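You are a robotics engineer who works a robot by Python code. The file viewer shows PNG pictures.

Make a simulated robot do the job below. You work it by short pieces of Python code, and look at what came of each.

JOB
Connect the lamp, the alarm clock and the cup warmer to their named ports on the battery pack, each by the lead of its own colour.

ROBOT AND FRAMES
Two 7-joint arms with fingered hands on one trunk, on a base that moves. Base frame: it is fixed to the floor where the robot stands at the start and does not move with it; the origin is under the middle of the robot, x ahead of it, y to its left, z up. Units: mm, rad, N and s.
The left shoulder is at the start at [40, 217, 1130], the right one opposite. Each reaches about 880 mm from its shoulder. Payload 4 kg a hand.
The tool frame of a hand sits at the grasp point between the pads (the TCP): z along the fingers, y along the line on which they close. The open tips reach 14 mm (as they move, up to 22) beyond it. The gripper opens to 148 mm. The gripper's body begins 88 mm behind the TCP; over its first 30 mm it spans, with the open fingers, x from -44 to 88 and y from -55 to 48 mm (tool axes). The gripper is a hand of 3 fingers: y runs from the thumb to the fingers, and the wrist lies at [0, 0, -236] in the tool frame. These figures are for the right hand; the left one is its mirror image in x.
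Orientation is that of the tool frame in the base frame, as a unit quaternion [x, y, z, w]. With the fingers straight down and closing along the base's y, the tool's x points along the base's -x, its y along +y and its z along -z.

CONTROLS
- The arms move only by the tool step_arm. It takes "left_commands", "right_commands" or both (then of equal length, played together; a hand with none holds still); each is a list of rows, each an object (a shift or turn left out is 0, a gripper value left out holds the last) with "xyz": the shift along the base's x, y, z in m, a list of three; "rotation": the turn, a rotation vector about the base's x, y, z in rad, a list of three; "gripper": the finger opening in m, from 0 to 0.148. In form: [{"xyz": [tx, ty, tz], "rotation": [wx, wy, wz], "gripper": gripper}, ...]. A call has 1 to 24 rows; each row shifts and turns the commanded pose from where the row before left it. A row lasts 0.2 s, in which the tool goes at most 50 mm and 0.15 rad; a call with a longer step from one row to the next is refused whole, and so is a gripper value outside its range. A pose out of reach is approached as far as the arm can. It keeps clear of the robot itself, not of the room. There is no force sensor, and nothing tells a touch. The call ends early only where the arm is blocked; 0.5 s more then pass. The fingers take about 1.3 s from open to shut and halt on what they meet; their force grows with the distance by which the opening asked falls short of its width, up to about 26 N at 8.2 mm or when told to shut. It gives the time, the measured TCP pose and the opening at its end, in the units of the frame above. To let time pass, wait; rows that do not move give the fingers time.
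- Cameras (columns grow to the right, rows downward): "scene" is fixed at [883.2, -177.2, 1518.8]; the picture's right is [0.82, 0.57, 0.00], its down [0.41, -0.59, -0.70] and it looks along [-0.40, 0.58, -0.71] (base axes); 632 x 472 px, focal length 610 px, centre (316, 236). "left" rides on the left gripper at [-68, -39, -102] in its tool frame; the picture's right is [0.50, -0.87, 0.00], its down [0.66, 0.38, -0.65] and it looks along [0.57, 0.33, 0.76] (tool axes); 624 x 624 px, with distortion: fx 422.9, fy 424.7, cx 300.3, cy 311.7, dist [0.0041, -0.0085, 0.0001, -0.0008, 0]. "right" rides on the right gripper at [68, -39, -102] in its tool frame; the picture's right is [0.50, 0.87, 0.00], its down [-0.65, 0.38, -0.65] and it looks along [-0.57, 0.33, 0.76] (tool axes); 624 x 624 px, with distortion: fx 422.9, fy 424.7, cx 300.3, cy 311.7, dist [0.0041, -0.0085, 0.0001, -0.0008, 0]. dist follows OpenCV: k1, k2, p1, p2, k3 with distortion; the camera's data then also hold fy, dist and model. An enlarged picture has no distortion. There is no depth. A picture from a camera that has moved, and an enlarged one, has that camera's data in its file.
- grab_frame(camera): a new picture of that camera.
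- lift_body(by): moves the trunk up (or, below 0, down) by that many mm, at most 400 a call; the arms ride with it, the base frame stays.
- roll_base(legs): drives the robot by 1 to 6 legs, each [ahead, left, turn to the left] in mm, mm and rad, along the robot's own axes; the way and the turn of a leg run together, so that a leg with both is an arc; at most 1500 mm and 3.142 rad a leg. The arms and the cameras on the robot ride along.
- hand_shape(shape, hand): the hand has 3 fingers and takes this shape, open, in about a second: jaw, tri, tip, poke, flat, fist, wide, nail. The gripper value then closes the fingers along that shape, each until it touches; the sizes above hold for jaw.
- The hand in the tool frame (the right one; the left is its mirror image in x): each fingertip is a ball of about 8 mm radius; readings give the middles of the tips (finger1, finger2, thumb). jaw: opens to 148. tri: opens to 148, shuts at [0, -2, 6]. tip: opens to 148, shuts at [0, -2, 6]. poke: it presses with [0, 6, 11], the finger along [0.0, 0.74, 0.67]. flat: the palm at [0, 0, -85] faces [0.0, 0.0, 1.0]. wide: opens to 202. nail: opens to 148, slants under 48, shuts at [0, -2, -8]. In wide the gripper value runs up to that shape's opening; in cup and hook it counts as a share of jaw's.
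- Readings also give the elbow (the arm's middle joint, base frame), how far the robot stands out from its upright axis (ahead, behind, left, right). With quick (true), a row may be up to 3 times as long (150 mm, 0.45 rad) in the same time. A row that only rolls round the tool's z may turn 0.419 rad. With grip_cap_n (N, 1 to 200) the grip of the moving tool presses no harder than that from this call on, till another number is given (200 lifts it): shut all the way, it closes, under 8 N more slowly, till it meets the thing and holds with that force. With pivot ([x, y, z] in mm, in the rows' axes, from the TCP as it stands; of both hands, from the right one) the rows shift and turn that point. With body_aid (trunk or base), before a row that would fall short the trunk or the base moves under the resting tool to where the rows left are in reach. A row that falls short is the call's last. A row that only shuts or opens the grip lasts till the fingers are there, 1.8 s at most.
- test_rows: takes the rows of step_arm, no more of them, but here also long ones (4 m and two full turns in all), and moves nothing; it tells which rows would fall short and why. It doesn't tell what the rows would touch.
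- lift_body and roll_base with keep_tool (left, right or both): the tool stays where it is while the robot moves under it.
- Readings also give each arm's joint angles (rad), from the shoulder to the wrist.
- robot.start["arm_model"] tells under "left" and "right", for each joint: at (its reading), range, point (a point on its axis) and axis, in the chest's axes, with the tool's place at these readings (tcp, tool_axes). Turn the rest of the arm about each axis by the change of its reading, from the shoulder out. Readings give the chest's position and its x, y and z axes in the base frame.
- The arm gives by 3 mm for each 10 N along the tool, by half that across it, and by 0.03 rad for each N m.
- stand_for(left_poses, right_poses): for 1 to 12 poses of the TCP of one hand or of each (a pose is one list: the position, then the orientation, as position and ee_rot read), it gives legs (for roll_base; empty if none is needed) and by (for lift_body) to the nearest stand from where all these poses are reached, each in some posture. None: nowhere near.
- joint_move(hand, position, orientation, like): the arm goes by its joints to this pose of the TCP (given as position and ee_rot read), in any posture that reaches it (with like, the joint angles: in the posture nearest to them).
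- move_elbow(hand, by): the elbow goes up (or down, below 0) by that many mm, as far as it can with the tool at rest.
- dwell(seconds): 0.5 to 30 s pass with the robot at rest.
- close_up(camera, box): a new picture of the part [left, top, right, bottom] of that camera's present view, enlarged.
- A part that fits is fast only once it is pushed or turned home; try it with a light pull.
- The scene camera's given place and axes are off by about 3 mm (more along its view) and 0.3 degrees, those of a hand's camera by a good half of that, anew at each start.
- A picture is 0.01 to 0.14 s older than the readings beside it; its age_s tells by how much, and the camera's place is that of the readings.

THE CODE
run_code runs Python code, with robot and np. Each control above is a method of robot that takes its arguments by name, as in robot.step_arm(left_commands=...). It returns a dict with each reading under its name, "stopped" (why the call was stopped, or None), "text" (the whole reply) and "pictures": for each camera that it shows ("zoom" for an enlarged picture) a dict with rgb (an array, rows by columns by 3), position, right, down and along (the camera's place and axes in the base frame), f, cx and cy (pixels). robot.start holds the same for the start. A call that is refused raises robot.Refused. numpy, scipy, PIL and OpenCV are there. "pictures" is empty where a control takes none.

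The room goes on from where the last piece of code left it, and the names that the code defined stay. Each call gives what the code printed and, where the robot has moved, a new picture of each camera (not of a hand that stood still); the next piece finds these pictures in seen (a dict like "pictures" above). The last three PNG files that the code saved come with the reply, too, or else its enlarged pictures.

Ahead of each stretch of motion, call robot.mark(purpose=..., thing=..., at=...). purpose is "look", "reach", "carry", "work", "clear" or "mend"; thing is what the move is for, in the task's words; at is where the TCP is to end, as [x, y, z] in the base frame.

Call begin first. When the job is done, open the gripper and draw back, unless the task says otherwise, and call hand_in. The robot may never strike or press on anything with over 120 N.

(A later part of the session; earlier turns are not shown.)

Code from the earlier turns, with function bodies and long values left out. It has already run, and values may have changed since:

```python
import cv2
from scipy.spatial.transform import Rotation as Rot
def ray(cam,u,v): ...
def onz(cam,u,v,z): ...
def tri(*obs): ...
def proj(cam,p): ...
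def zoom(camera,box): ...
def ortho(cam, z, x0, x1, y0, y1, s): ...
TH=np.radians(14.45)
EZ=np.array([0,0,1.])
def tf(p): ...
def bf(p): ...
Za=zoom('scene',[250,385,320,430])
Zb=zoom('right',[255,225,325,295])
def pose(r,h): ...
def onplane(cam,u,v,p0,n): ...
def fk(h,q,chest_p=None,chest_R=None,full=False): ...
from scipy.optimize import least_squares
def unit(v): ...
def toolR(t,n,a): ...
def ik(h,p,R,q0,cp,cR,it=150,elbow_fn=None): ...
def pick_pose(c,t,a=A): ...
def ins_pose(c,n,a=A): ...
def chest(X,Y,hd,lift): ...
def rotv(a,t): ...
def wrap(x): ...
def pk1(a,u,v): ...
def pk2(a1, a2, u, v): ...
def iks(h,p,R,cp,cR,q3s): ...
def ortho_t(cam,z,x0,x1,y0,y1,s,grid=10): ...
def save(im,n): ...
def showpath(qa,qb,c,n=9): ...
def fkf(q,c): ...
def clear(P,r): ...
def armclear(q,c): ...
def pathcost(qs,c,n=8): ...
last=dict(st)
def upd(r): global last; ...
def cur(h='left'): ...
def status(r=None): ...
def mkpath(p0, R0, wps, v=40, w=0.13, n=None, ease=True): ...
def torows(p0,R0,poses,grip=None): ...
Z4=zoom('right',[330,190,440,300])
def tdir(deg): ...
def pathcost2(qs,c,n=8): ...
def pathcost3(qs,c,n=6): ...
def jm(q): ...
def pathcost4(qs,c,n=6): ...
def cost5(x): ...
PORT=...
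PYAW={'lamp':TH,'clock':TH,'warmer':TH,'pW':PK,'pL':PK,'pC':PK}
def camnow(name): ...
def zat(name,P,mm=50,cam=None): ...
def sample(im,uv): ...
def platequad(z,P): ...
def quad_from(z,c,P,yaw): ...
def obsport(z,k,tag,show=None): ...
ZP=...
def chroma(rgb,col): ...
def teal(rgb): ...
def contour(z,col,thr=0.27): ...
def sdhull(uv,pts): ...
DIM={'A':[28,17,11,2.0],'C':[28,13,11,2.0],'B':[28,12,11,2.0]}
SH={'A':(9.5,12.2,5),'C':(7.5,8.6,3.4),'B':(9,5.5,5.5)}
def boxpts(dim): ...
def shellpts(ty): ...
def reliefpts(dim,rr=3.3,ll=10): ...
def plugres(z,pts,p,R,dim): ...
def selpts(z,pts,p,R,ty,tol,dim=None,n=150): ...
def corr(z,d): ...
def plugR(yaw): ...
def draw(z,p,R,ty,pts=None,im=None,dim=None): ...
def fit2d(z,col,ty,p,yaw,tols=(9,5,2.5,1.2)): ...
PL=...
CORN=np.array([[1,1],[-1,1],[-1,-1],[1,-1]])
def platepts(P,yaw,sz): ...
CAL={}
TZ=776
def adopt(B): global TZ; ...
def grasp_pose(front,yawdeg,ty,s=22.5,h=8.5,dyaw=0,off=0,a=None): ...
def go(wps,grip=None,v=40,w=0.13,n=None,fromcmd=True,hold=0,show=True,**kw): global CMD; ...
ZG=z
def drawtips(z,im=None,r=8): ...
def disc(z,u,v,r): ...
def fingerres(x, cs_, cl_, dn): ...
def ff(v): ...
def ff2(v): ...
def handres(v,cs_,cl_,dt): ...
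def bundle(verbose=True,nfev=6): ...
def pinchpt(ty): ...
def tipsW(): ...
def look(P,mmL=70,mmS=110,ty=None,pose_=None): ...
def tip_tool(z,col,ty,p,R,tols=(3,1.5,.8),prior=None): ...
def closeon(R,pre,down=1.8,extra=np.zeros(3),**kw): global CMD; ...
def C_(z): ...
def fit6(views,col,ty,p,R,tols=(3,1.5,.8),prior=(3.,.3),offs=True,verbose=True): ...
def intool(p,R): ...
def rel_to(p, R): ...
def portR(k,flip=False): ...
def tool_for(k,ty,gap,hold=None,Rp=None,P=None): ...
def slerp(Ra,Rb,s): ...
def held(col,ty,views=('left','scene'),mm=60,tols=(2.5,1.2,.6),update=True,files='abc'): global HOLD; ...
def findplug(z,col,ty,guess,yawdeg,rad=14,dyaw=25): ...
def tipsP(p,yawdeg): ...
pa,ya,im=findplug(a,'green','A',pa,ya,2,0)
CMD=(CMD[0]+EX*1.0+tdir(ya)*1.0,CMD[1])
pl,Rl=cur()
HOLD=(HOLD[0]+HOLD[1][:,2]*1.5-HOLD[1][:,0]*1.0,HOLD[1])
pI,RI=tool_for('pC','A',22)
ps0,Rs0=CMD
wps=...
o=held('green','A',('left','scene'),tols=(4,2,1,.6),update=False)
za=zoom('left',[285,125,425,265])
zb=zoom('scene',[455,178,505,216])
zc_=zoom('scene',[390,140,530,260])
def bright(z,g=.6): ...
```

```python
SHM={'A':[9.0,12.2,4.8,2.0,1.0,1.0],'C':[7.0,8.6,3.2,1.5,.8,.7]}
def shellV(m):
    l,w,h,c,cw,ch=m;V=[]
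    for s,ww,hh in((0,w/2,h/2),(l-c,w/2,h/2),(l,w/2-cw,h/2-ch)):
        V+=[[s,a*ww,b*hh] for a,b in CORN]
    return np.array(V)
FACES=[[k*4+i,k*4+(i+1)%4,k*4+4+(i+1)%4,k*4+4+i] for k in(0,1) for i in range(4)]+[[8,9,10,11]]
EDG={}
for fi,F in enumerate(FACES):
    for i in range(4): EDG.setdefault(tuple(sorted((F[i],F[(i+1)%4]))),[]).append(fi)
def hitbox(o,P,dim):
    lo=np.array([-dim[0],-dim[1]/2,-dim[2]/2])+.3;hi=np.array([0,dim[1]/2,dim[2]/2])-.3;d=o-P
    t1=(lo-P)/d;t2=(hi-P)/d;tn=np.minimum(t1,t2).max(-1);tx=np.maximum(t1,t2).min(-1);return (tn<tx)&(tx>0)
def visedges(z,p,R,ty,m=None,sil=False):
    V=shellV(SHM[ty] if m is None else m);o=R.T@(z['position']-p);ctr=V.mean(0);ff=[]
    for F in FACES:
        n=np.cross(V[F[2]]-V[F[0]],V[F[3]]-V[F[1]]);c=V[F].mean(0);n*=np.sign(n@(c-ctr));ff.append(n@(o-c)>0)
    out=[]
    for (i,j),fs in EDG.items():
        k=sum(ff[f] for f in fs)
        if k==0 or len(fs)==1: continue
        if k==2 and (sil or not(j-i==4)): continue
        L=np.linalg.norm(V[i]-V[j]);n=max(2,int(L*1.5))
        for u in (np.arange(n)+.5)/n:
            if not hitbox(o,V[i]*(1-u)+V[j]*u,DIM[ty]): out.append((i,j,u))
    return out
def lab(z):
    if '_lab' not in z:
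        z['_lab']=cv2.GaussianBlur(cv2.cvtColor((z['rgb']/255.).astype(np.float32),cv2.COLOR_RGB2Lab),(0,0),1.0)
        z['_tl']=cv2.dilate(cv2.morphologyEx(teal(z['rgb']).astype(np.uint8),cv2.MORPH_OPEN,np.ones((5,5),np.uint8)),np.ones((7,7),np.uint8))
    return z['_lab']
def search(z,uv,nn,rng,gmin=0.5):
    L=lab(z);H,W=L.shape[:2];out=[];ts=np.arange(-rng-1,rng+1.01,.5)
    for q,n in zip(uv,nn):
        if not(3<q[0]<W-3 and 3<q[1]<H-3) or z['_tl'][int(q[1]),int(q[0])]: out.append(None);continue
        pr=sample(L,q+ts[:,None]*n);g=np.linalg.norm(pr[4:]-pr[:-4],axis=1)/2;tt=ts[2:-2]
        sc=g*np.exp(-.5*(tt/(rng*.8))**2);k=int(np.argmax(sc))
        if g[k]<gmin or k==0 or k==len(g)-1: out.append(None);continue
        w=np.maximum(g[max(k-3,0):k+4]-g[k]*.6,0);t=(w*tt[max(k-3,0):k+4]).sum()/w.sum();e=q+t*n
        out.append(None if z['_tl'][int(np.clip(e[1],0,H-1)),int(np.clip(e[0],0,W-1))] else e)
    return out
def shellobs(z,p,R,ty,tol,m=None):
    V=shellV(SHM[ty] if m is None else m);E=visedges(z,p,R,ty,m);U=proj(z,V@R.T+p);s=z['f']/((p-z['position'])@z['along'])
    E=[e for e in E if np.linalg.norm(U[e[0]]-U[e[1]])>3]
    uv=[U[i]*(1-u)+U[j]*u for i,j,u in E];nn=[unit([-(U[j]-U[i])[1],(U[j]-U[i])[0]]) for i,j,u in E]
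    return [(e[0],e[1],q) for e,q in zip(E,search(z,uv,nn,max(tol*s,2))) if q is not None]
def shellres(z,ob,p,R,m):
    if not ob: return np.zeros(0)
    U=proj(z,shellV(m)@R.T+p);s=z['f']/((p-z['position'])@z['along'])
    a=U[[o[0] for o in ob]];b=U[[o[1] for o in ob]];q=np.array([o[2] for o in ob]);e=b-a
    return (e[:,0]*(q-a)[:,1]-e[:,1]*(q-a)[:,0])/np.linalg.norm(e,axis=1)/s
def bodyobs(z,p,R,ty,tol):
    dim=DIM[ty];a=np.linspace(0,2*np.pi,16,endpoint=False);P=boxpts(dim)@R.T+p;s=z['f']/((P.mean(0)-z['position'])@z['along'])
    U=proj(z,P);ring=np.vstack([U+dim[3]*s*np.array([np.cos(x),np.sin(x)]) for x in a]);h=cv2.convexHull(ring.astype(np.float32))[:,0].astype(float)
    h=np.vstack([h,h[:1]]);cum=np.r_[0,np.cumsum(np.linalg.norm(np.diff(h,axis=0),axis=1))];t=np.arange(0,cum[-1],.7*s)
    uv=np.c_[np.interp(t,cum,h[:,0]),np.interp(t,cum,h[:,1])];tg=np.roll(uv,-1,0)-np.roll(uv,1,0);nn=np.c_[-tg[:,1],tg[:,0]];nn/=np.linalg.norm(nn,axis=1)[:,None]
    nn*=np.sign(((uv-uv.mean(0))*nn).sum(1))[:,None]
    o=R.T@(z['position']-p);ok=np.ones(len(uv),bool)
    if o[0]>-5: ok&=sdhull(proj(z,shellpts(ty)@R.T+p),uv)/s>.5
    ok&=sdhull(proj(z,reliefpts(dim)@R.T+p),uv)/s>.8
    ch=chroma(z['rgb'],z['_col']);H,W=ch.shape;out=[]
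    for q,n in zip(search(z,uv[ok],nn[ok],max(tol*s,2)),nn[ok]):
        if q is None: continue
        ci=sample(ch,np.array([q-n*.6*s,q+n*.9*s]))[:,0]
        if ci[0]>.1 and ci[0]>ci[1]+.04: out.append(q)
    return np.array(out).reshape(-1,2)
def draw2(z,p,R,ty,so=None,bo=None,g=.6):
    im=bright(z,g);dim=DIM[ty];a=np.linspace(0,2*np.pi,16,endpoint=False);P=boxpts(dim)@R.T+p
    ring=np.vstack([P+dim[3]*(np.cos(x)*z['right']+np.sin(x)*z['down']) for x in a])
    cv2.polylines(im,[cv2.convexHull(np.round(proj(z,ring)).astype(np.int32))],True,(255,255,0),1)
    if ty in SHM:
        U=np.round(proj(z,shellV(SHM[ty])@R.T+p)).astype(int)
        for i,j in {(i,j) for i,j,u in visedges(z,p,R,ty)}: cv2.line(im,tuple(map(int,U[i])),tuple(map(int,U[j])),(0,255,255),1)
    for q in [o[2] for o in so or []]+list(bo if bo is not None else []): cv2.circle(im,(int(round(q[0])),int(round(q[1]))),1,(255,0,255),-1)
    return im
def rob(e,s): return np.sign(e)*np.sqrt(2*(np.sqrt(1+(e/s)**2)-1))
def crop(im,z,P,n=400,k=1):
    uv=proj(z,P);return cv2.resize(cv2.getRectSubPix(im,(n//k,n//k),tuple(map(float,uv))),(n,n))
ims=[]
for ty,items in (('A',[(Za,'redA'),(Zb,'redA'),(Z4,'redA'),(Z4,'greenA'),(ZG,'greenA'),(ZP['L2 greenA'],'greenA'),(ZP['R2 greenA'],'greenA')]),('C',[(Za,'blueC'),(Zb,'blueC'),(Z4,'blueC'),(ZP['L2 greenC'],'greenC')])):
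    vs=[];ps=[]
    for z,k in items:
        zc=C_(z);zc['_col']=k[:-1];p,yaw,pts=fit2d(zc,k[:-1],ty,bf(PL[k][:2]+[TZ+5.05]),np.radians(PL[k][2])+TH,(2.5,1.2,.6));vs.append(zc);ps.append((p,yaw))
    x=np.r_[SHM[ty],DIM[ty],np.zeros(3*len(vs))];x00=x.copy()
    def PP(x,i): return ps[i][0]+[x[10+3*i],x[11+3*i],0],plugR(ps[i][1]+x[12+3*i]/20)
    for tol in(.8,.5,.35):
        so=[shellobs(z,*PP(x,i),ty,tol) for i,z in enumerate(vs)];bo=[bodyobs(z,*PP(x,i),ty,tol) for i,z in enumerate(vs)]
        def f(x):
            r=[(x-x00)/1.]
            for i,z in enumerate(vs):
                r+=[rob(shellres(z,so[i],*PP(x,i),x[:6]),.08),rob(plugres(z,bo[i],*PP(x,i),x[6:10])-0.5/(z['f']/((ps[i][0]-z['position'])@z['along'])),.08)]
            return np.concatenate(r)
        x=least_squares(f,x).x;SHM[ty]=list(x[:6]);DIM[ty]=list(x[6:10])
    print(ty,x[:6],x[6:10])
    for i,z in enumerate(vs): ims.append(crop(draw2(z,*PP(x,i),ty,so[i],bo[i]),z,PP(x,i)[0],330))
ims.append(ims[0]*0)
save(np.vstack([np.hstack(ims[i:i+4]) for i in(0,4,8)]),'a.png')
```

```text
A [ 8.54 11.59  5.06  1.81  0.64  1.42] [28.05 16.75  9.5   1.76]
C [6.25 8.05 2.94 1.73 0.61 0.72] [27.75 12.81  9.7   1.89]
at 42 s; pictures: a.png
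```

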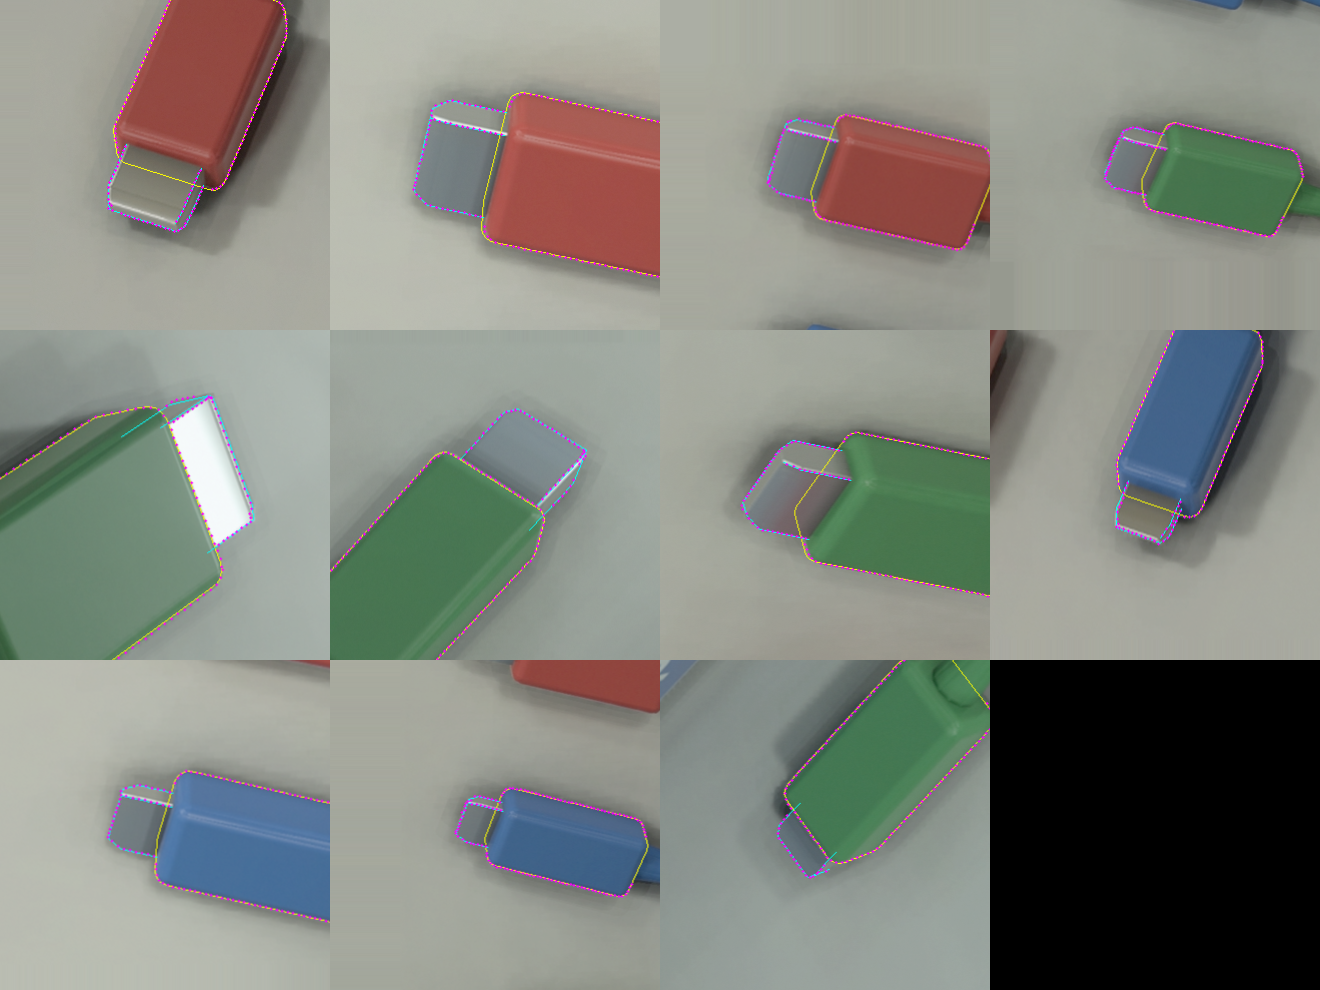

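```python
SH['A']=tuple(SHM['A'][:3]);SH['C']=tuple(SHM['C'][:3])
SZ={'p':(21.03,28.17),'d':(16.07,22.11)}
def portE(k): e1=np.array([np.cos(PYAW[k]),np.sin(PYAW[k]),0]);return e1,np.array([-e1[1],e1[0],0])
def rectobs(z,P,k,sz,tol,frac=.72,need_bright=True):
    Q=platepts(P,PYAW[k],sz);U=proj(z,Q);s=z['f']/((P-z['position'])@z['along']);out=[];L=lab(z)
    for i in range(4):
        j=(i+1)%4;us=.5+np.linspace(-frac/2,frac/2,14);uv=U[i]*(1-us[:,None])+U[j]*us[:,None];n=unit([-(U[j]-U[i])[1],(U[j]-U[i])[0]]);n*=np.sign(n@(uv[0]-U.mean(0)))
        for q in search(z,uv,[n]*14,max(tol*s,2),1.0):
            if q is None: continue
            li=sample(L,np.array([q-n*.5*s,q+n*.5*s]))
            if not need_bright or (li[0,0]>li[1,0]+8 and np.hypot(li[0,1],li[0,2])<14): out.append((i,j,q))
    return out
def rectres(z,ob,P,k,sz):
    if not ob: return np.zeros(0)
    U=proj(z,platepts(P,PYAW[k],sz));s=z['f']/((P-z['position'])@z['along'])
    a=U[[o[0] for o in ob]];b=U[[o[1] for o in ob]];q=np.array([o[2] for o in ob]);e=b-a
    return (e[:,0]*(q-a)[:,1]-e[:,1]*(q-a)[:,0])/np.linalg.norm(e,axis=1)/s
def shifted(z,d):
    o=dict(z);o['position']=z['position']+d;return o
def alignport(z,k,tols=(4,2,.8,.4)):
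    lab(z);sz=SZ['p' if k[0]=='p' else 'd'];d=np.zeros(3)
    for tol in tols:
        ob=rectobs(shifted(z,d),PORT[k],k,sz,tol)
        d=least_squares(lambda d:np.r_[rob(rectres(shifted(z,d),ob,PORT[k],k,sz),.1)*.5,d/(1.5 if z['name']=='left' else 2.5)],d).x
    e=rectres(shifted(z,d),ob,PORT[k],k,sz)
    print('  align',z['name'],tf(d),'n',[sum(o[0]==i for o in ob) for i in range(4)],'rms',np.median(abs(e)).round(3) if len(e) else None)
    o=shifted(z,d);o['_d']=d;o['_pob']=ob;return o
def fitE(vs,col,ty,p,R,tols=(1.2,.7,.4),prior=(2,.15),clicks=None,verbose=True,offs=.25):
    for z in vs: lab(z);z['_col']=col
    x=np.zeros(6+2*(len(vs)-1))
    def P(x): return p+x[:3],R@Rot.from_rotvec(x[3:6]/20).as_matrix()
    def sh(x,i): return np.zeros(3) if i==0 else vs[i]['right']*x[4+2*i]+vs[i]['down']*x[5+2*i]
    pri=lambda x:np.r_[x[:3]/prior[0],x[3:6]/20/prior[1],x[6:]/offs]
    if clicks:
        def f(x):
            pp,RR_=P(x);r=[(proj(z,pp+RR_@np.array(m))-uv)/z['f']*((pp-z['position'])@z['along'])/.3 for z,m,uv in clicks];return np.r_[np.ravel(r),pri(x)]
        s=least_squares(f,x);x=s.x
        if verbose: print('  click res',s.fun[:2*len(clicks)]*.3)
    for tol in tols:
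        pp,RR_=P(x);so=[shellobs(z,pp+sh(x,i),RR_,ty,tol) if ty in SHM else [] for i,z in enumerate(vs)];bo=[bodyobs(z,pp+sh(x,i),RR_,ty,tol) for i,z in enumerate(vs)]
        if ty=='B': so=[barrelobs(z,pp+sh(x,i),RR_,tol) for i,z in enumerate(vs)]
        def f(x):
            pp,RR_=P(x);r=[]
            for i,z in enumerate(vs):
                s=z['f']/((pp-z['position'])@z['along'])
                r.append(rob(shellres(z,so[i],pp+sh(x,i),RR_,SHM[ty]) if ty!='B' else barrelres(z,so[i],pp+sh(x,i),RR_),.1)*.6)
                if len(bo[i]): r.append(rob(plugres(z,bo[i],pp+sh(x,i),RR_,DIM[ty])-.5/s,.1)*.6)
            return np.concatenate(r+[pri(x)])
        s=least_squares(f,x);x=s.x
    pp,RR_=P(x)
    if verbose: print('  fit cost',round(s.cost,1),'n',[(len(a),len(b)) for a,b in zip(so,bo)],'sd',np.sqrt(np.diag(np.linalg.inv(s.jac.T@s.jac)))[:6]*[1,1,1,2.86,2.86,2.86],'offs',x[6:])
    return pp,RR_,[draw2(z,pp+sh(x,i),RR_,ty,so[i],bo[i]) for i,z in enumerate(vs)]
def report(k,ty,pp,RR_):
    Rp=portR(k);tip=pp+RR_[:,0]*SH[ty][0];d=Rp.T@(tip-PORT[k]);rv=np.degrees(Rot.from_matrix(Rp.T@RR_).as_rotvec())
    print('tip vs port: above %.2f  w %.2f  n %.2f | rot about t,w,n'%(-d[0],d[1],d[2]),rv);return d,rv
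def portviews(k,ty,names=('left','scene')):
    pl,Rl=cur();p=pl+Rl@HOLD[0];R=Rl@HOLD[1];vs=[]
    for n in names:
        cam=camnow(n);pts=np.vstack([platepts(PORT[k],PYAW[k],(24,31)),(boxpts(DIM[ty])*[1.15,1.5,2])@R.T+p]);uv=proj(corr(cam,CAL[n]),pts);lo,hi=uv.min(0),uv.max(0);c=(lo+hi)/2
        H,W=cam['rgb'].shape[:2];h=max((hi[1]-lo[1])/2,(hi[0]-lo[0])/2*H/W)*1.05;hw=h*W/H
        z=zoom(n,[c[0]-hw,c[1]-h,c[0]+hw,c[1]+h]);z['name']=n;z['raw']=dict(z);vs.append(alignport(C_(z),k))
    return vs
zL=o[0][0];vs=portviews('pC','A')
zaC=shifted(C_(za),vs[0]['_d']);zbC=shifted(C_(zb),vs[1]['_d']);zLC=shifted(C_(zL),vs[0]['_d']);V=shellV(SHM['A'])
clicks=[(zaC,V[4],(208,365)),(zaC,V[7],(168,370)),(zaC,V[8],(214,357)),(zaC,V[5],(277,490)),(zaC,V[9],(278,470)),(zbC,V[4],(301,241)),(zbC,V[7],(335,240)),(zbC,(V[8]+V[11])/2,(316,251)),(zLC,[-38,0,0],(155,530))]
pl,Rl=cur()
pp,RR_,ims=fitE(vs,'green','A',pl+Rl@HOLD[0]+vs[0]['_d'],Rl@HOLD[1],clicks=clicks,prior=(4,.3))
report('pC','A',pp,RR_);h=intool(pp-vs[0]['_d'],RR_);print(h[0],np.degrees(Rot.from_matrix(HOLD[1].T@h[1]).as_rotvec()))
print('tips in plug',(np.array(last['left_fingertips'])-h[0])@h[1])
save(ims[0],'a.png');save(ims[1],'b.png')
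print('rim',[ (onz(zaC,*q,PORT['pC'][2])-PORT['pC'])@np.array(portE('pC')).T for q in [(329,133),(394,120),(466,274),(402,282),(338,139),(390,129),(456,269),(406,273)]])
```

```text
align left [-0.24  0.1   2.97] n [14, 14, 14, 14] rms 0.011
  align scene [ 0.05 -0.76  0.72] n [13, 13, 14, 14] rms 0.023
  click res [ 0.3  -0.   -0.3   0.24  0.04  0.22  0.26 -0.16 -0.25 -0.12 -0.42  0.34  0.45  0.11 -0.05 -0.23 -0.09  0.04]
  fit cost 23.0 n [(46, 23), (38, 13)] sd [0.12 0.23 0.16 0.46 0.37 0.39] offs [-0.08 -0.13]
tip vs port: above 25.07  w -1.19  n -0.06 | rot about t,w,n [ 1.86 -1.24  3.22]
[-2.88 -7.04 27.65] [ 2.27 -1.58  3.26]
tips in plug [[-25.63  12.31   6.6 ]
 [-25.26 -15.81   6.97]
 [-21.9   -1.42  14.22]]
rim [array([ 3.74, -6.95]), array([-3.21, -6.97]), array([-3.2 ,  7.61]), array([3.76, 7.7 ]), array([ 3.13, -6.29]), array([-2.43, -6.29]), array([-2.44,  7.03]), array([2.88, 6.86])]
at 42 s; pictures: a.png, b.png
```

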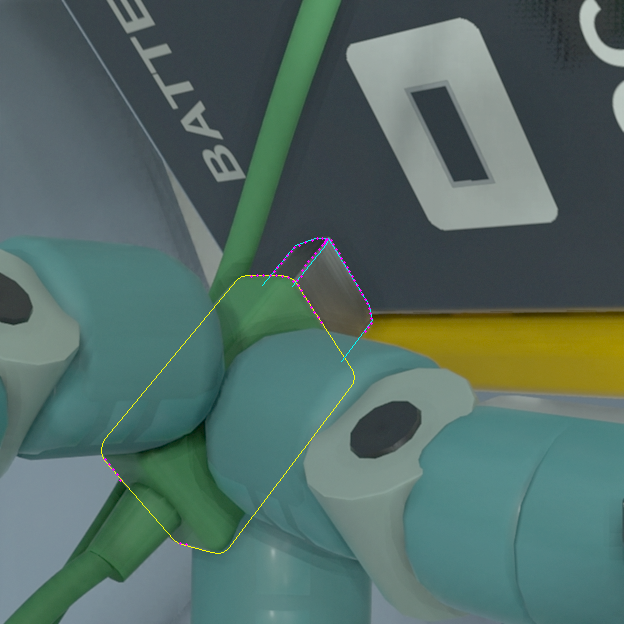

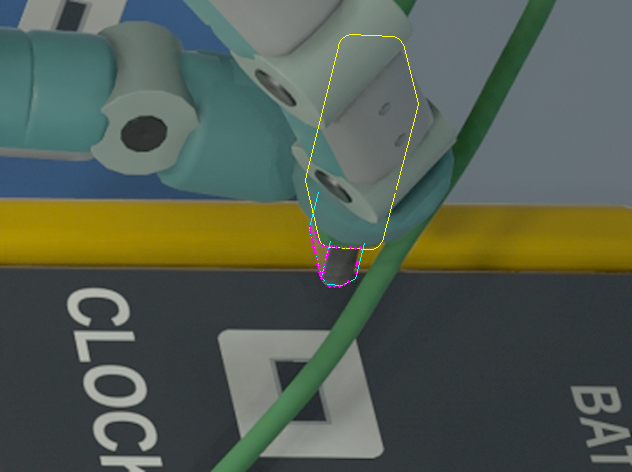

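```python
def aim(k,ty,pp,RR_,d0,gap,off=(0,0),rot=True,Rp=None):
    # returns commanded tool pose that puts the tip at gap above the port
    Rp=portR(k) if Rp is None else Rp
    pl,Rl=cur();tip=pp+RR_[:,0]*SH[ty][0]-d0;goal=PORT[k]-d0+EZ*gap+portR(k)[:,1]*off[0]+portR(k)[:,2]*off[1]
    dR=Rp@RR_.T if rot else np.eye(3)
    return CMD[0]+(goal+dR@(pl-tip)-pl),dR@CMD[1]
def measure(k,col,ty,tols=(2,1,.5,.35),names=('left','scene'),prior=(1.5,.06)):
    global HOLD
    vs=portviews(k,ty,names);pl,Rl=cur();d0=vs[0]['_d']
    pp,RR_,ims=fitE(vs,col,ty,pl+Rl@HOLD[0]+d0,Rl@HOLD[1],tols=tols,prior=prior)
    d,rv=report(k,ty,pp,RR_);h=intool(pp-d0,RR_);print('  in hand change (t,w,n)',HOLD[1].T@(h[0]-HOLD[0]),np.degrees(Rot.from_matrix(HOLD[1].T@h[1]).as_rotvec()));HOLD=h
    for z,im,nm in zip(vs,ims,'abc'):
        cv2.polylines(im,[np.round(proj(z,platepts(PORT[k],PYAW[k],SZ['p' if k[0]=='p' else 'd']))).astype(np.int32)],True,(255,160,0),1);save(im,nm+'.png')
    return pp,RR_,d0,vs
HOLD=h
M=(pp,RR_,vs[0]['_d'],vs)
tgt=aim('pC','A',*M[:3],3.0)
r=go([tgt],v=12,n=3)
M=measure('pC','green','A')
```

```text
stopped None | t 43.3 | L [794.17 354.03 888.8 ] z [ 0.64  0.25 -0.73] x [-0.33  0.94  0.03] w 10.3 
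   q [0.745, 1.019, -0.508, 1.52, 1.056, -1.58, 1.257] elbow [ 387.  394. 1000.] tips [[-14.2, 5.8, 4.0], [14.2, 5.9, 4.6], [-0.5, -2.5, 2.0]] chest [82.3, -38.8, 1131.6]
   rows 3 err [-1.61  0.36  1.41] [-0.59 -5.65 -2.2 ]
  align left [ 0.82 -0.7   3.55] n [9, 14, 14, 6] rms 0.013
  align scene [-0.04 -0.6   0.56] n [0, 14, 10, 8] rms 0.03
  fit cost 20.8 n [(44, 27), (30, 12)] sd [0.12 0.25 0.17 0.54 0.16 0.36] offs [-0.09  0.21]
tip vs port: above 4.18  w 1.73  n 0.52 | rot about t,w,n [-0.43  0.83 -0.98]
  in hand change (t,w,n) [-0.52 -1.69 -0.25] [-0.96  0.89 -1.16]
at 43 s; pictures: scene, left, a.png, b.png
```

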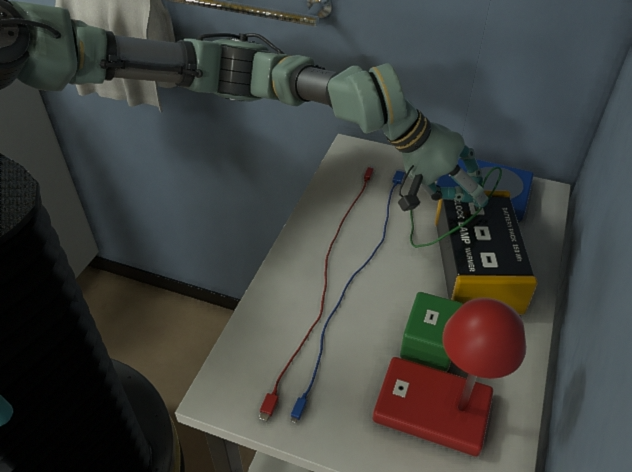

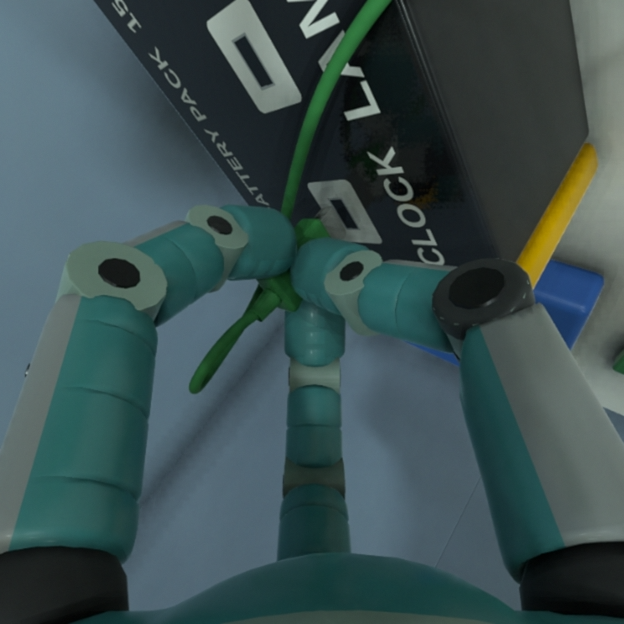

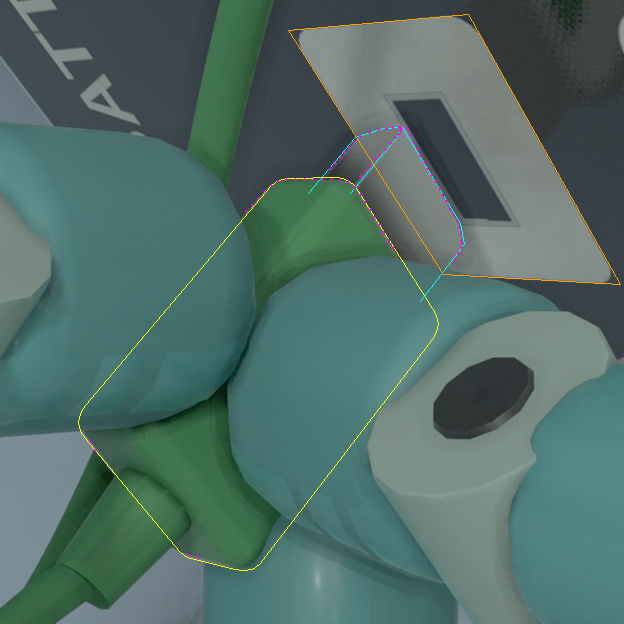

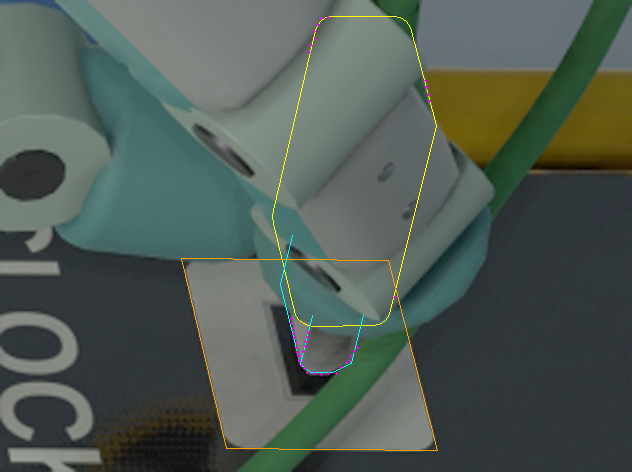

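```python
robot.mark(purpose='work',thing='USB-A plug of the green lead into the CLOCK port',at=[float(v) for v in aim('pC','A',*M[:3],-8.5)[0]])
t1=aim('pC','A',*M[:3],2.0,rot=False);t2=aim('pC','A',*M[:3],-4.5,rot=False)
r=go([t1,t2],v=3.2,n=4)
M=measure('pC','green','A')
```

```text
stopped None | t 44.7 | L [794.98 355.57 881.5 ] z [ 0.64  0.25 -0.73] x [-0.33  0.94  0.03] w 9.3 
   q [0.73, 1.019, -0.508, 1.513, 1.037, -1.552, 1.251] elbow [386. 397. 999.] tips [[-13.9, 7.0, 4.8], [14.2, 5.9, 4.6], [-0.3, -1.0, 1.7]] chest [83.9, -38.8, 1132.5]
   rows 4 err [-0.74  0.1   2.79] [-0.97 -8.84 -0.91]
  align left [0.2  0.54 3.06] n [0, 14, 9, 6] rms 0.017
  align scene [-0.03 -0.54  0.5 ] n [0, 12, 9, 6] rms 0.015
  fit cost 30.0 n [(41, 32), (22, 14)] sd [0.11 0.23 0.14 0.51 0.15 0.25] offs [-0.35 -0.27]
tip vs port: above -1.80  w -0.73  n -0.95 | rot about t,w,n [-1.28  2.11 -3.36]
  in hand change (t,w,n) [-1.75  0.42 -0.16] [-0.77  1.12 -2.47]
at 45 s; pictures: scene, left, a.png, b.png
```

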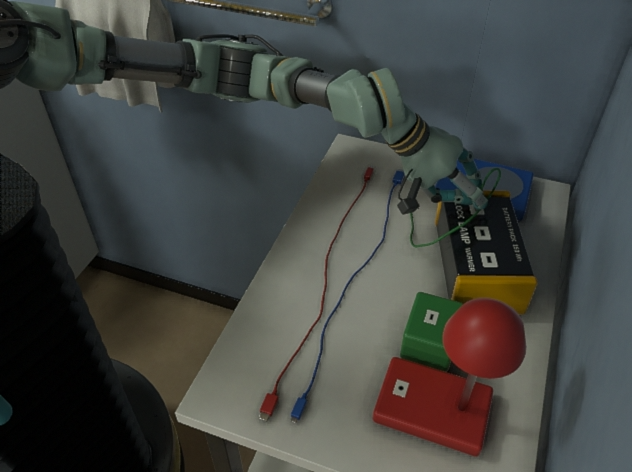

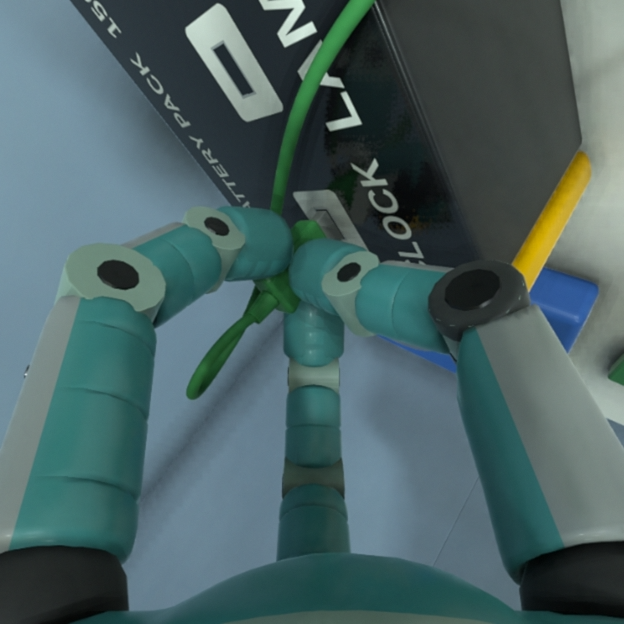

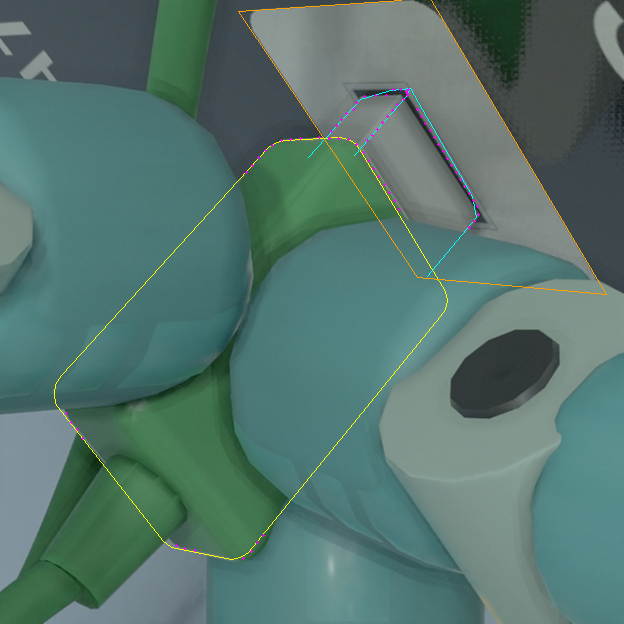

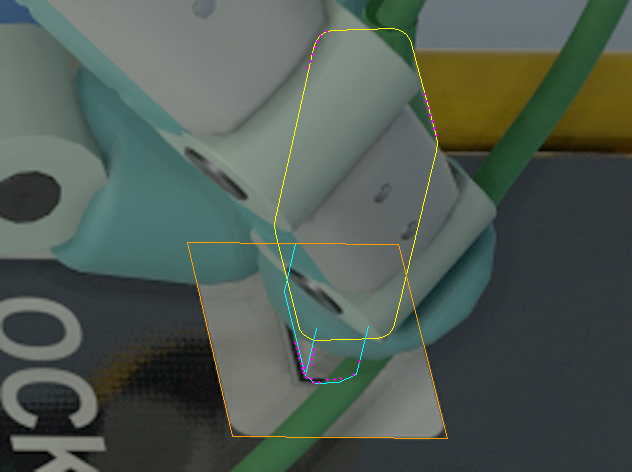

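```python
ZCLIP=None
_shellobs=shellobs
def shellobs(z,p,R,ty,tol,m=None):
    V=shellV(SHM[ty] if m is None else m);E=visedges(z,p,R,ty,m);W=V@R.T+p;U=proj(z,W);s=z['f']/((p-z['position'])@z['along'])
    E=[e for e in E if np.linalg.norm(U[e[0]]-U[e[1]])>3 and (ZCLIP is None or (W[e[0]]*(1-e[2])+W[e[1]]*e[2])[2]>ZCLIP)]
    uv=[U[i]*(1-u)+U[j]*u for i,j,u in E];nn=[unit([-(U[j]-U[i])[1],(U[j]-U[i])[0]]) for i,j,u in E]
    return [(e[0],e[1],q) for e,q in zip(E,search(z,uv,nn,max(tol*s,2))) if q is not None]
ZCLIP=PORT['pC'][2]+0.6
M=measure('pC','green','A',tols=(1,.5,.35))
z=zat('left',PORT['pC']-M[2]+EZ*3,26);save(bright(z),'a.png')
z=zat('scene',PORT['pC']+EZ*3,36);save(bright(z,.5),'b.png')
```

```text
align left [0.22 0.54 3.05] n [0, 14, 13, 6] rms 0.011
  align scene [-0.03 -0.51  0.47] n [0, 12, 10, 6] rms 0.016
  fit cost 5.0 n [(13, 30), (5, 12)] sd [0.12 0.23 0.14 0.69 0.3  0.43] offs [-0.09  0.12]
tip vs port: above -1.98  w -0.58  n -0.81 | rot about t,w,n [-2.16  2.04 -2.64]
  in hand change (t,w,n) [0.15 0.04 0.15] [-0.89 -0.11  0.71]
at 45 s; pictures: a.png, b.png
```

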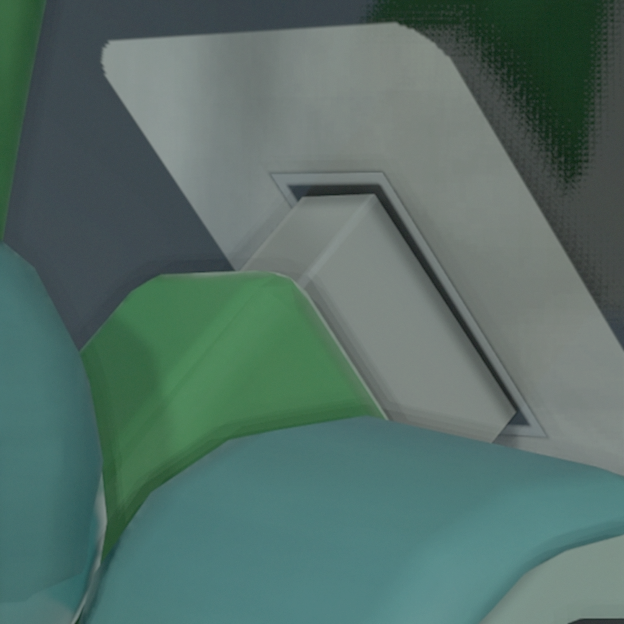

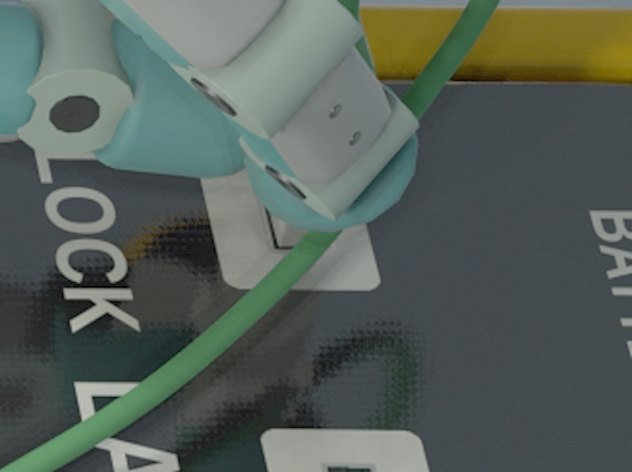

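```python
Rp=portR('pC')
r=go([(CMD[0]-EZ*8-Rp[:,1]*.7-Rp[:,2]*.4,CMD[1])],n=3)
M=measure('pC','green','A',tols=(3,1.5,.7,.35),prior=(3,.1))
z=zat('left',PORT['pC']-M[2]+EZ*8,40);save(bright(z),'c.png')
```

```text
stopped None | t 45.6 | L [795.1  355.65 877.1 ] z [ 0.64  0.25 -0.73] x [-0.33  0.94  0.03] w 11.4 
   q [0.719, 1.018, -0.508, 1.508, 1.025, -1.532, 1.248] elbow [384. 394. 998.] tips [[-14.1, 8.5, 4.9], [14.1, 7.3, 5.5], [0.0, -2.0, 2.4]] chest [81.1, -38.8, 1132.7]
   rows 3 err [-0.76 -0.62  6.39] [  1.52 -12.65  -3.46]
  align left [0.42 0.04 3.89] n [4, 10, 14, 5] rms 0.019
  align scene [-0.03 -0.29  0.27] n [0, 7, 10, 3] rms 0.018
  fit cost 8.4 n [(6, 27), (0, 25)] sd [0.15 0.27 0.17 0.45 0.58 0.83] offs [-0.16  0.05]
tip vs port: above -3.46  w -0.81  n -0.88 | rot about t,w,n [ 0.09  2.95 -4.3 ]
  in hand change (t,w,n) [-1.98 -0.62  0.23] [ 2.13  0.73 -1.55]
at 46 s; pictures: scene, left, a.png, b.png, c.png
```

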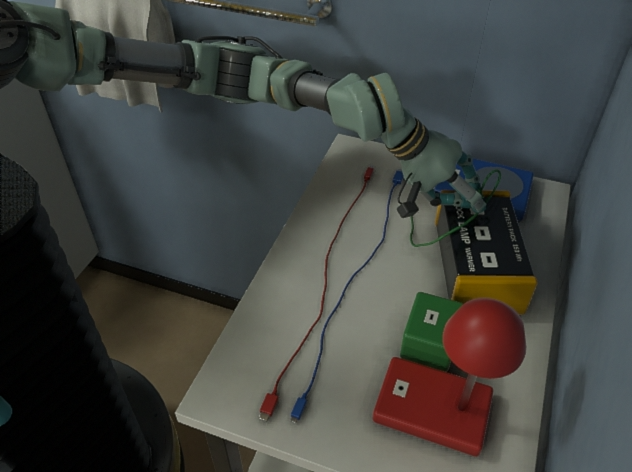

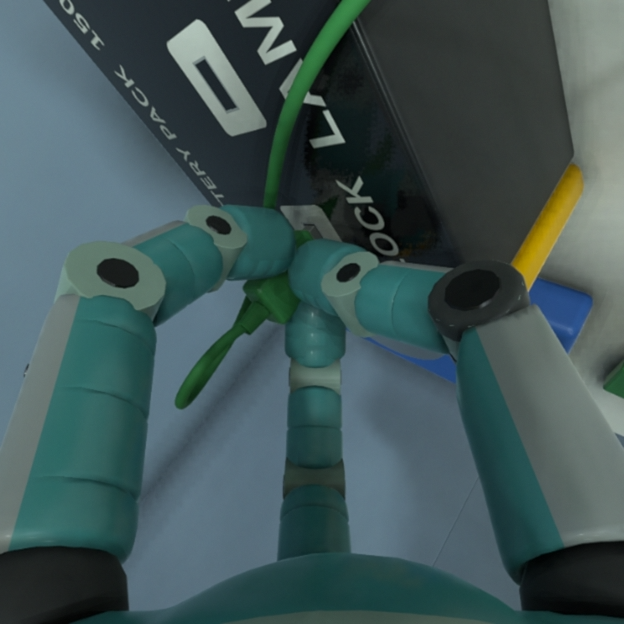

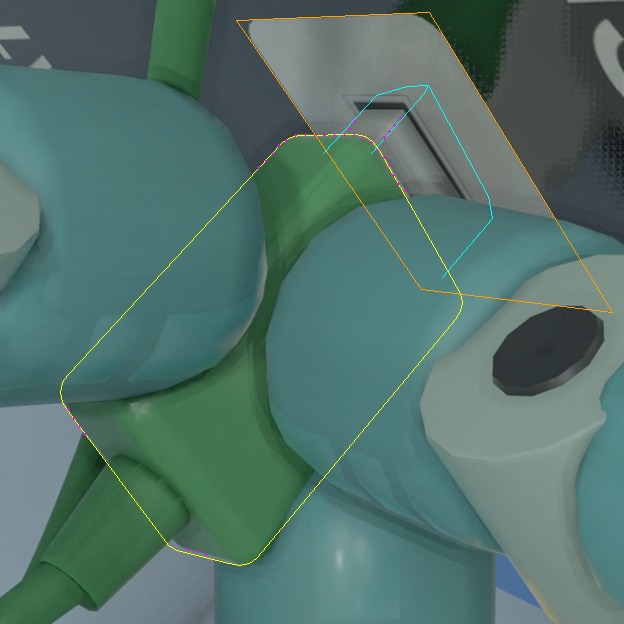

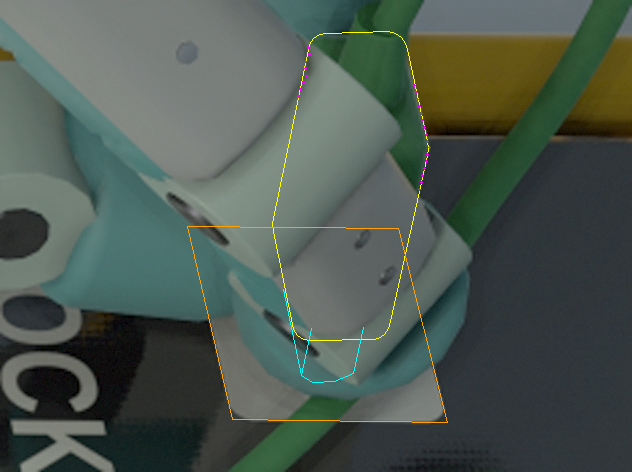

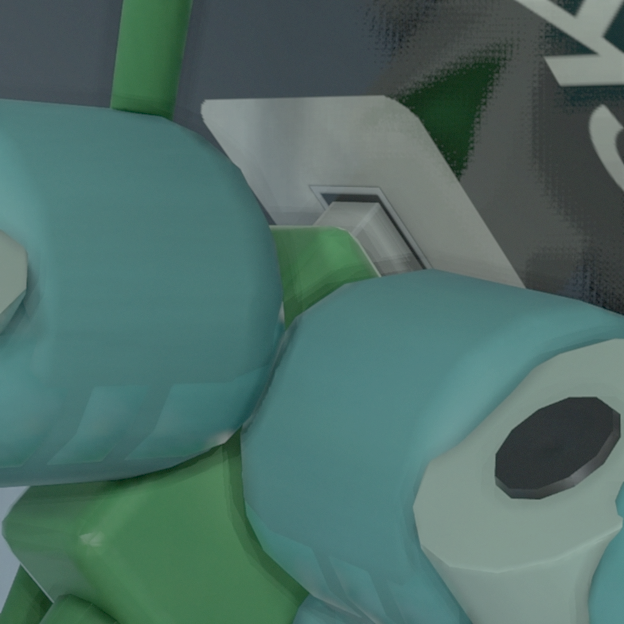

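```python
r=go([(CMD[0]-Rp[:,1]*2.0-Rp[:,2]*2.0,CMD[1])],n=2,hold=1)
M=measure('pC','green','A',tols=(3,1.5,.7,.35),prior=(3,.1))
z=zat('left',PORT['pC']-M[2]+EZ*8,40);save(bright(z),'c.png')
```

```text
stopped None | t 46.8 | L [796.64 357.21 875.2 ] z [ 0.64  0.24 -0.73] x [-0.33  0.94  0.03] w 9.5 
   q [0.719, 1.014, -0.508, 1.496, 1.023, -1.522, 1.237] elbow [386. 394. 997.] tips [[-14.4, 5.2, 5.3], [14.6, 6.2, 4.5], [0.4, -0.8, 1.7]] chest [81.4, -38.5, 1132.6]
   rows 3 err [-0.47 -1.59  4.49] [-1.76 -9.64 -3.2 ]
  align left [ 1.25 -0.86  2.8 ] n [2, 9, 14, 5] rms 0.011
  align scene [-0.04 -0.21  0.21] n [0, 7, 9, 2] rms 0.018
  fit cost 4.7 n [(5, 22), (0, 24)] sd [0.15 0.28 0.13 0.46 0.68 0.48] offs [-0.13 -0.13]
tip vs port: above -4.77  w -0.98  n -1.20 | rot about t,w,n [-0.42 -0.4  -1.42]
  in hand change (t,w,n) [-1.77 -0.91  1.47] [-0.46 -3.14  2.75]
at 47 s; pictures: scene, a.png, b.png, c.png
```

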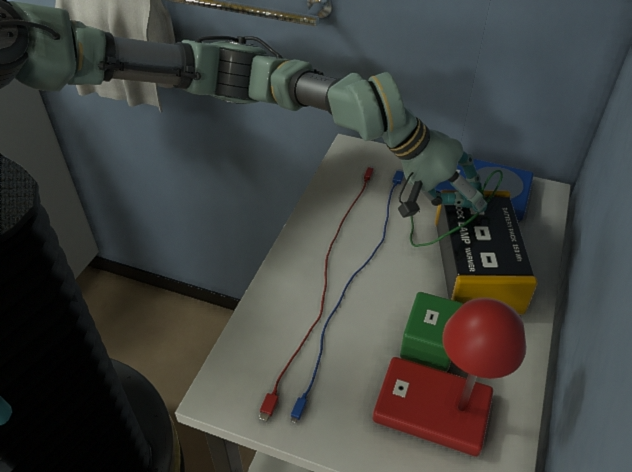

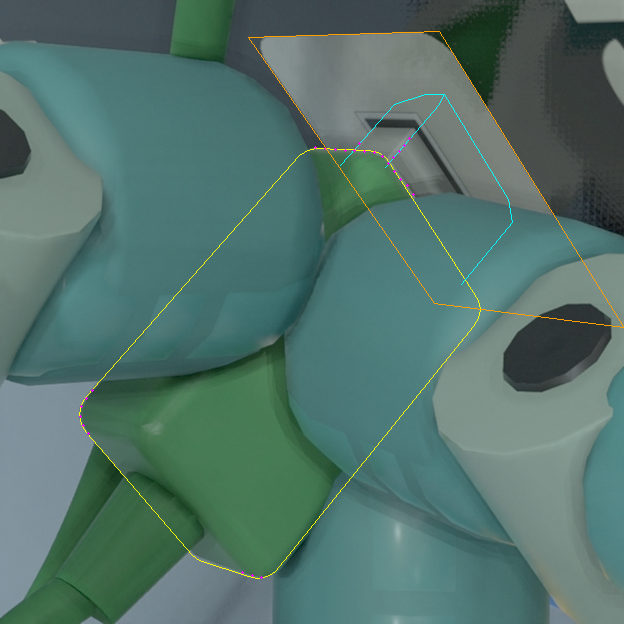

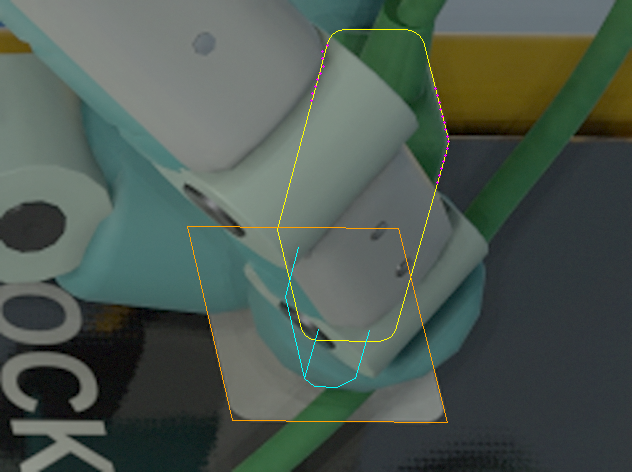

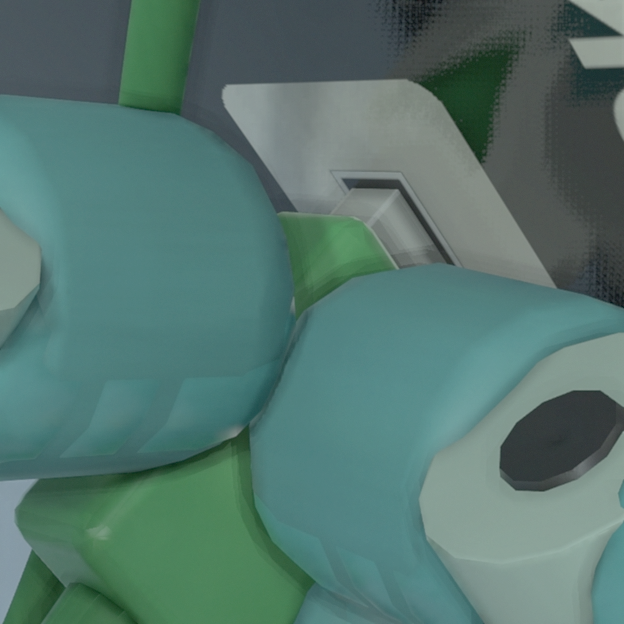

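```python
print('tips in plug',(np.array(last['left_fingertips'])-HOLD[0])@HOLD[1])
d=Rp[:,1]*.7+Rp[:,2]*.7
rows=[{'xyz':list(d/1000),'gripper':0.0},{},{},{},{'xyz':[0,0,-.002]},{'xyz':[0,0,-.002]},{}]
r=upd(robot.step_arm(left_commands=rows,grip_cap_n=11));CMD=(CMD[0]+d-EZ*4,CMD[1]);status(r);print('err',tf(cur()[0]-CMD[0]))
M=measure('pC','green','A',tols=(3,1.5,.7,.35),prior=(3,.1))
z=zat('left',PORT['pC']-M[2]+EZ*8,40);save(bright(z),'c.png')
print('tips in plug',(np.array(last['left_fingertips'])-HOLD[0])@HOLD[1])
```

```text
tips in plug [[-18.78  14.26   4.94]
 [-20.18 -14.73   4.67]
 [-17.32  -0.57  11.72]]
stopped None | t 48.3 | L [795.75 355.79 872.3 ] z [ 0.64  0.25 -0.73] x [-0.33  0.94  0.03] w 8.9 
   q [0.712, 1.014, -0.508, 1.497, 1.012, -1.515, 1.241] elbow [387. 393. 995.] tips [[-14.4, 5.2, 5.3], [13.2, 5.4, 4.3], [-0.1, 0.3, 2.0]] chest [82.3, -41.1, 1132.6]
err [-0.92 -2.13  5.59]
  align left [-0.25  0.72  1.22] n [1, 0, 11, 0] rms 0.006
  align scene [-0.03 -0.28  0.28] n [0, 7, 9, 3] rms 0.021
  fit cost 18.5 n [(4, 21), (0, 34)] sd [0.17 0.39 0.17 0.63 0.71 0.64] offs [0.07 0.08]
tip vs port: above -5.90  w -2.05  n 8.35 | rot about t,w,n [  0.67 -17.31   2.25]
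  in hand change (t,w,n) [-2.88 -0.75  4.96] [  1.4  -17.16   3.66]
tips in plug [[-14.28  16.03   4.16]
 [-16.72 -11.43   5.8 ]
 [-12.54   1.77   9.88]]
at 48 s; pictures: scene, a.png, b.png, c.png
```

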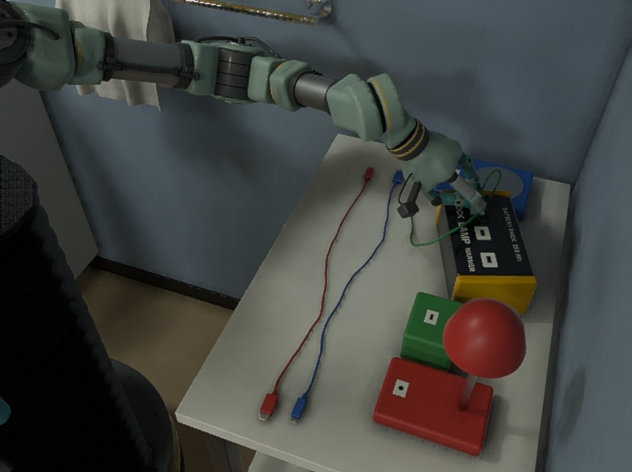

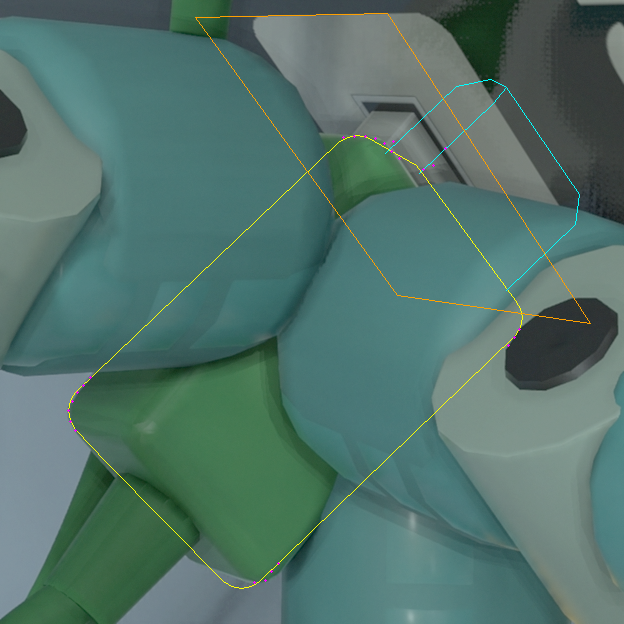

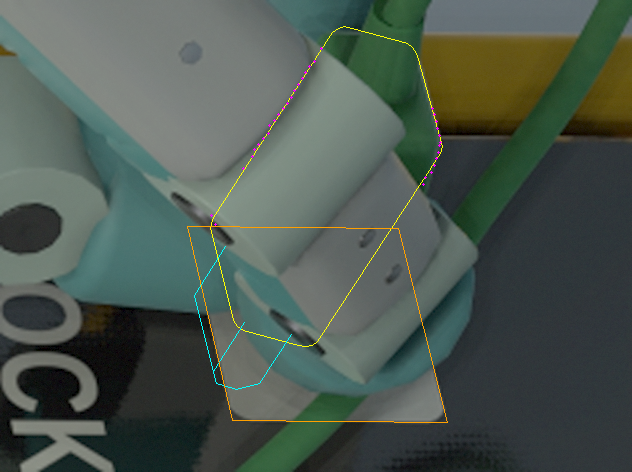

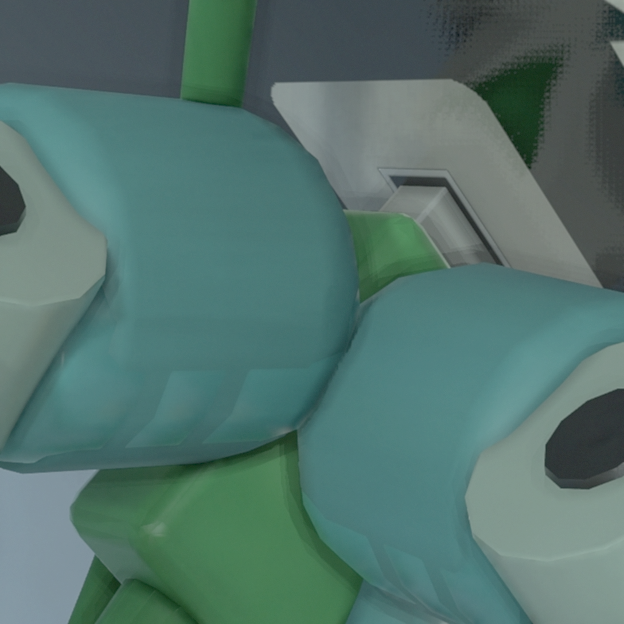

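```python
z=zat('left',PORT['pC']-M[2]+EZ*1,16);save(bright(z),'a.png');zc=C_(z);ZQ=zc
```

```text
at 48 s; pictures: a.png
```

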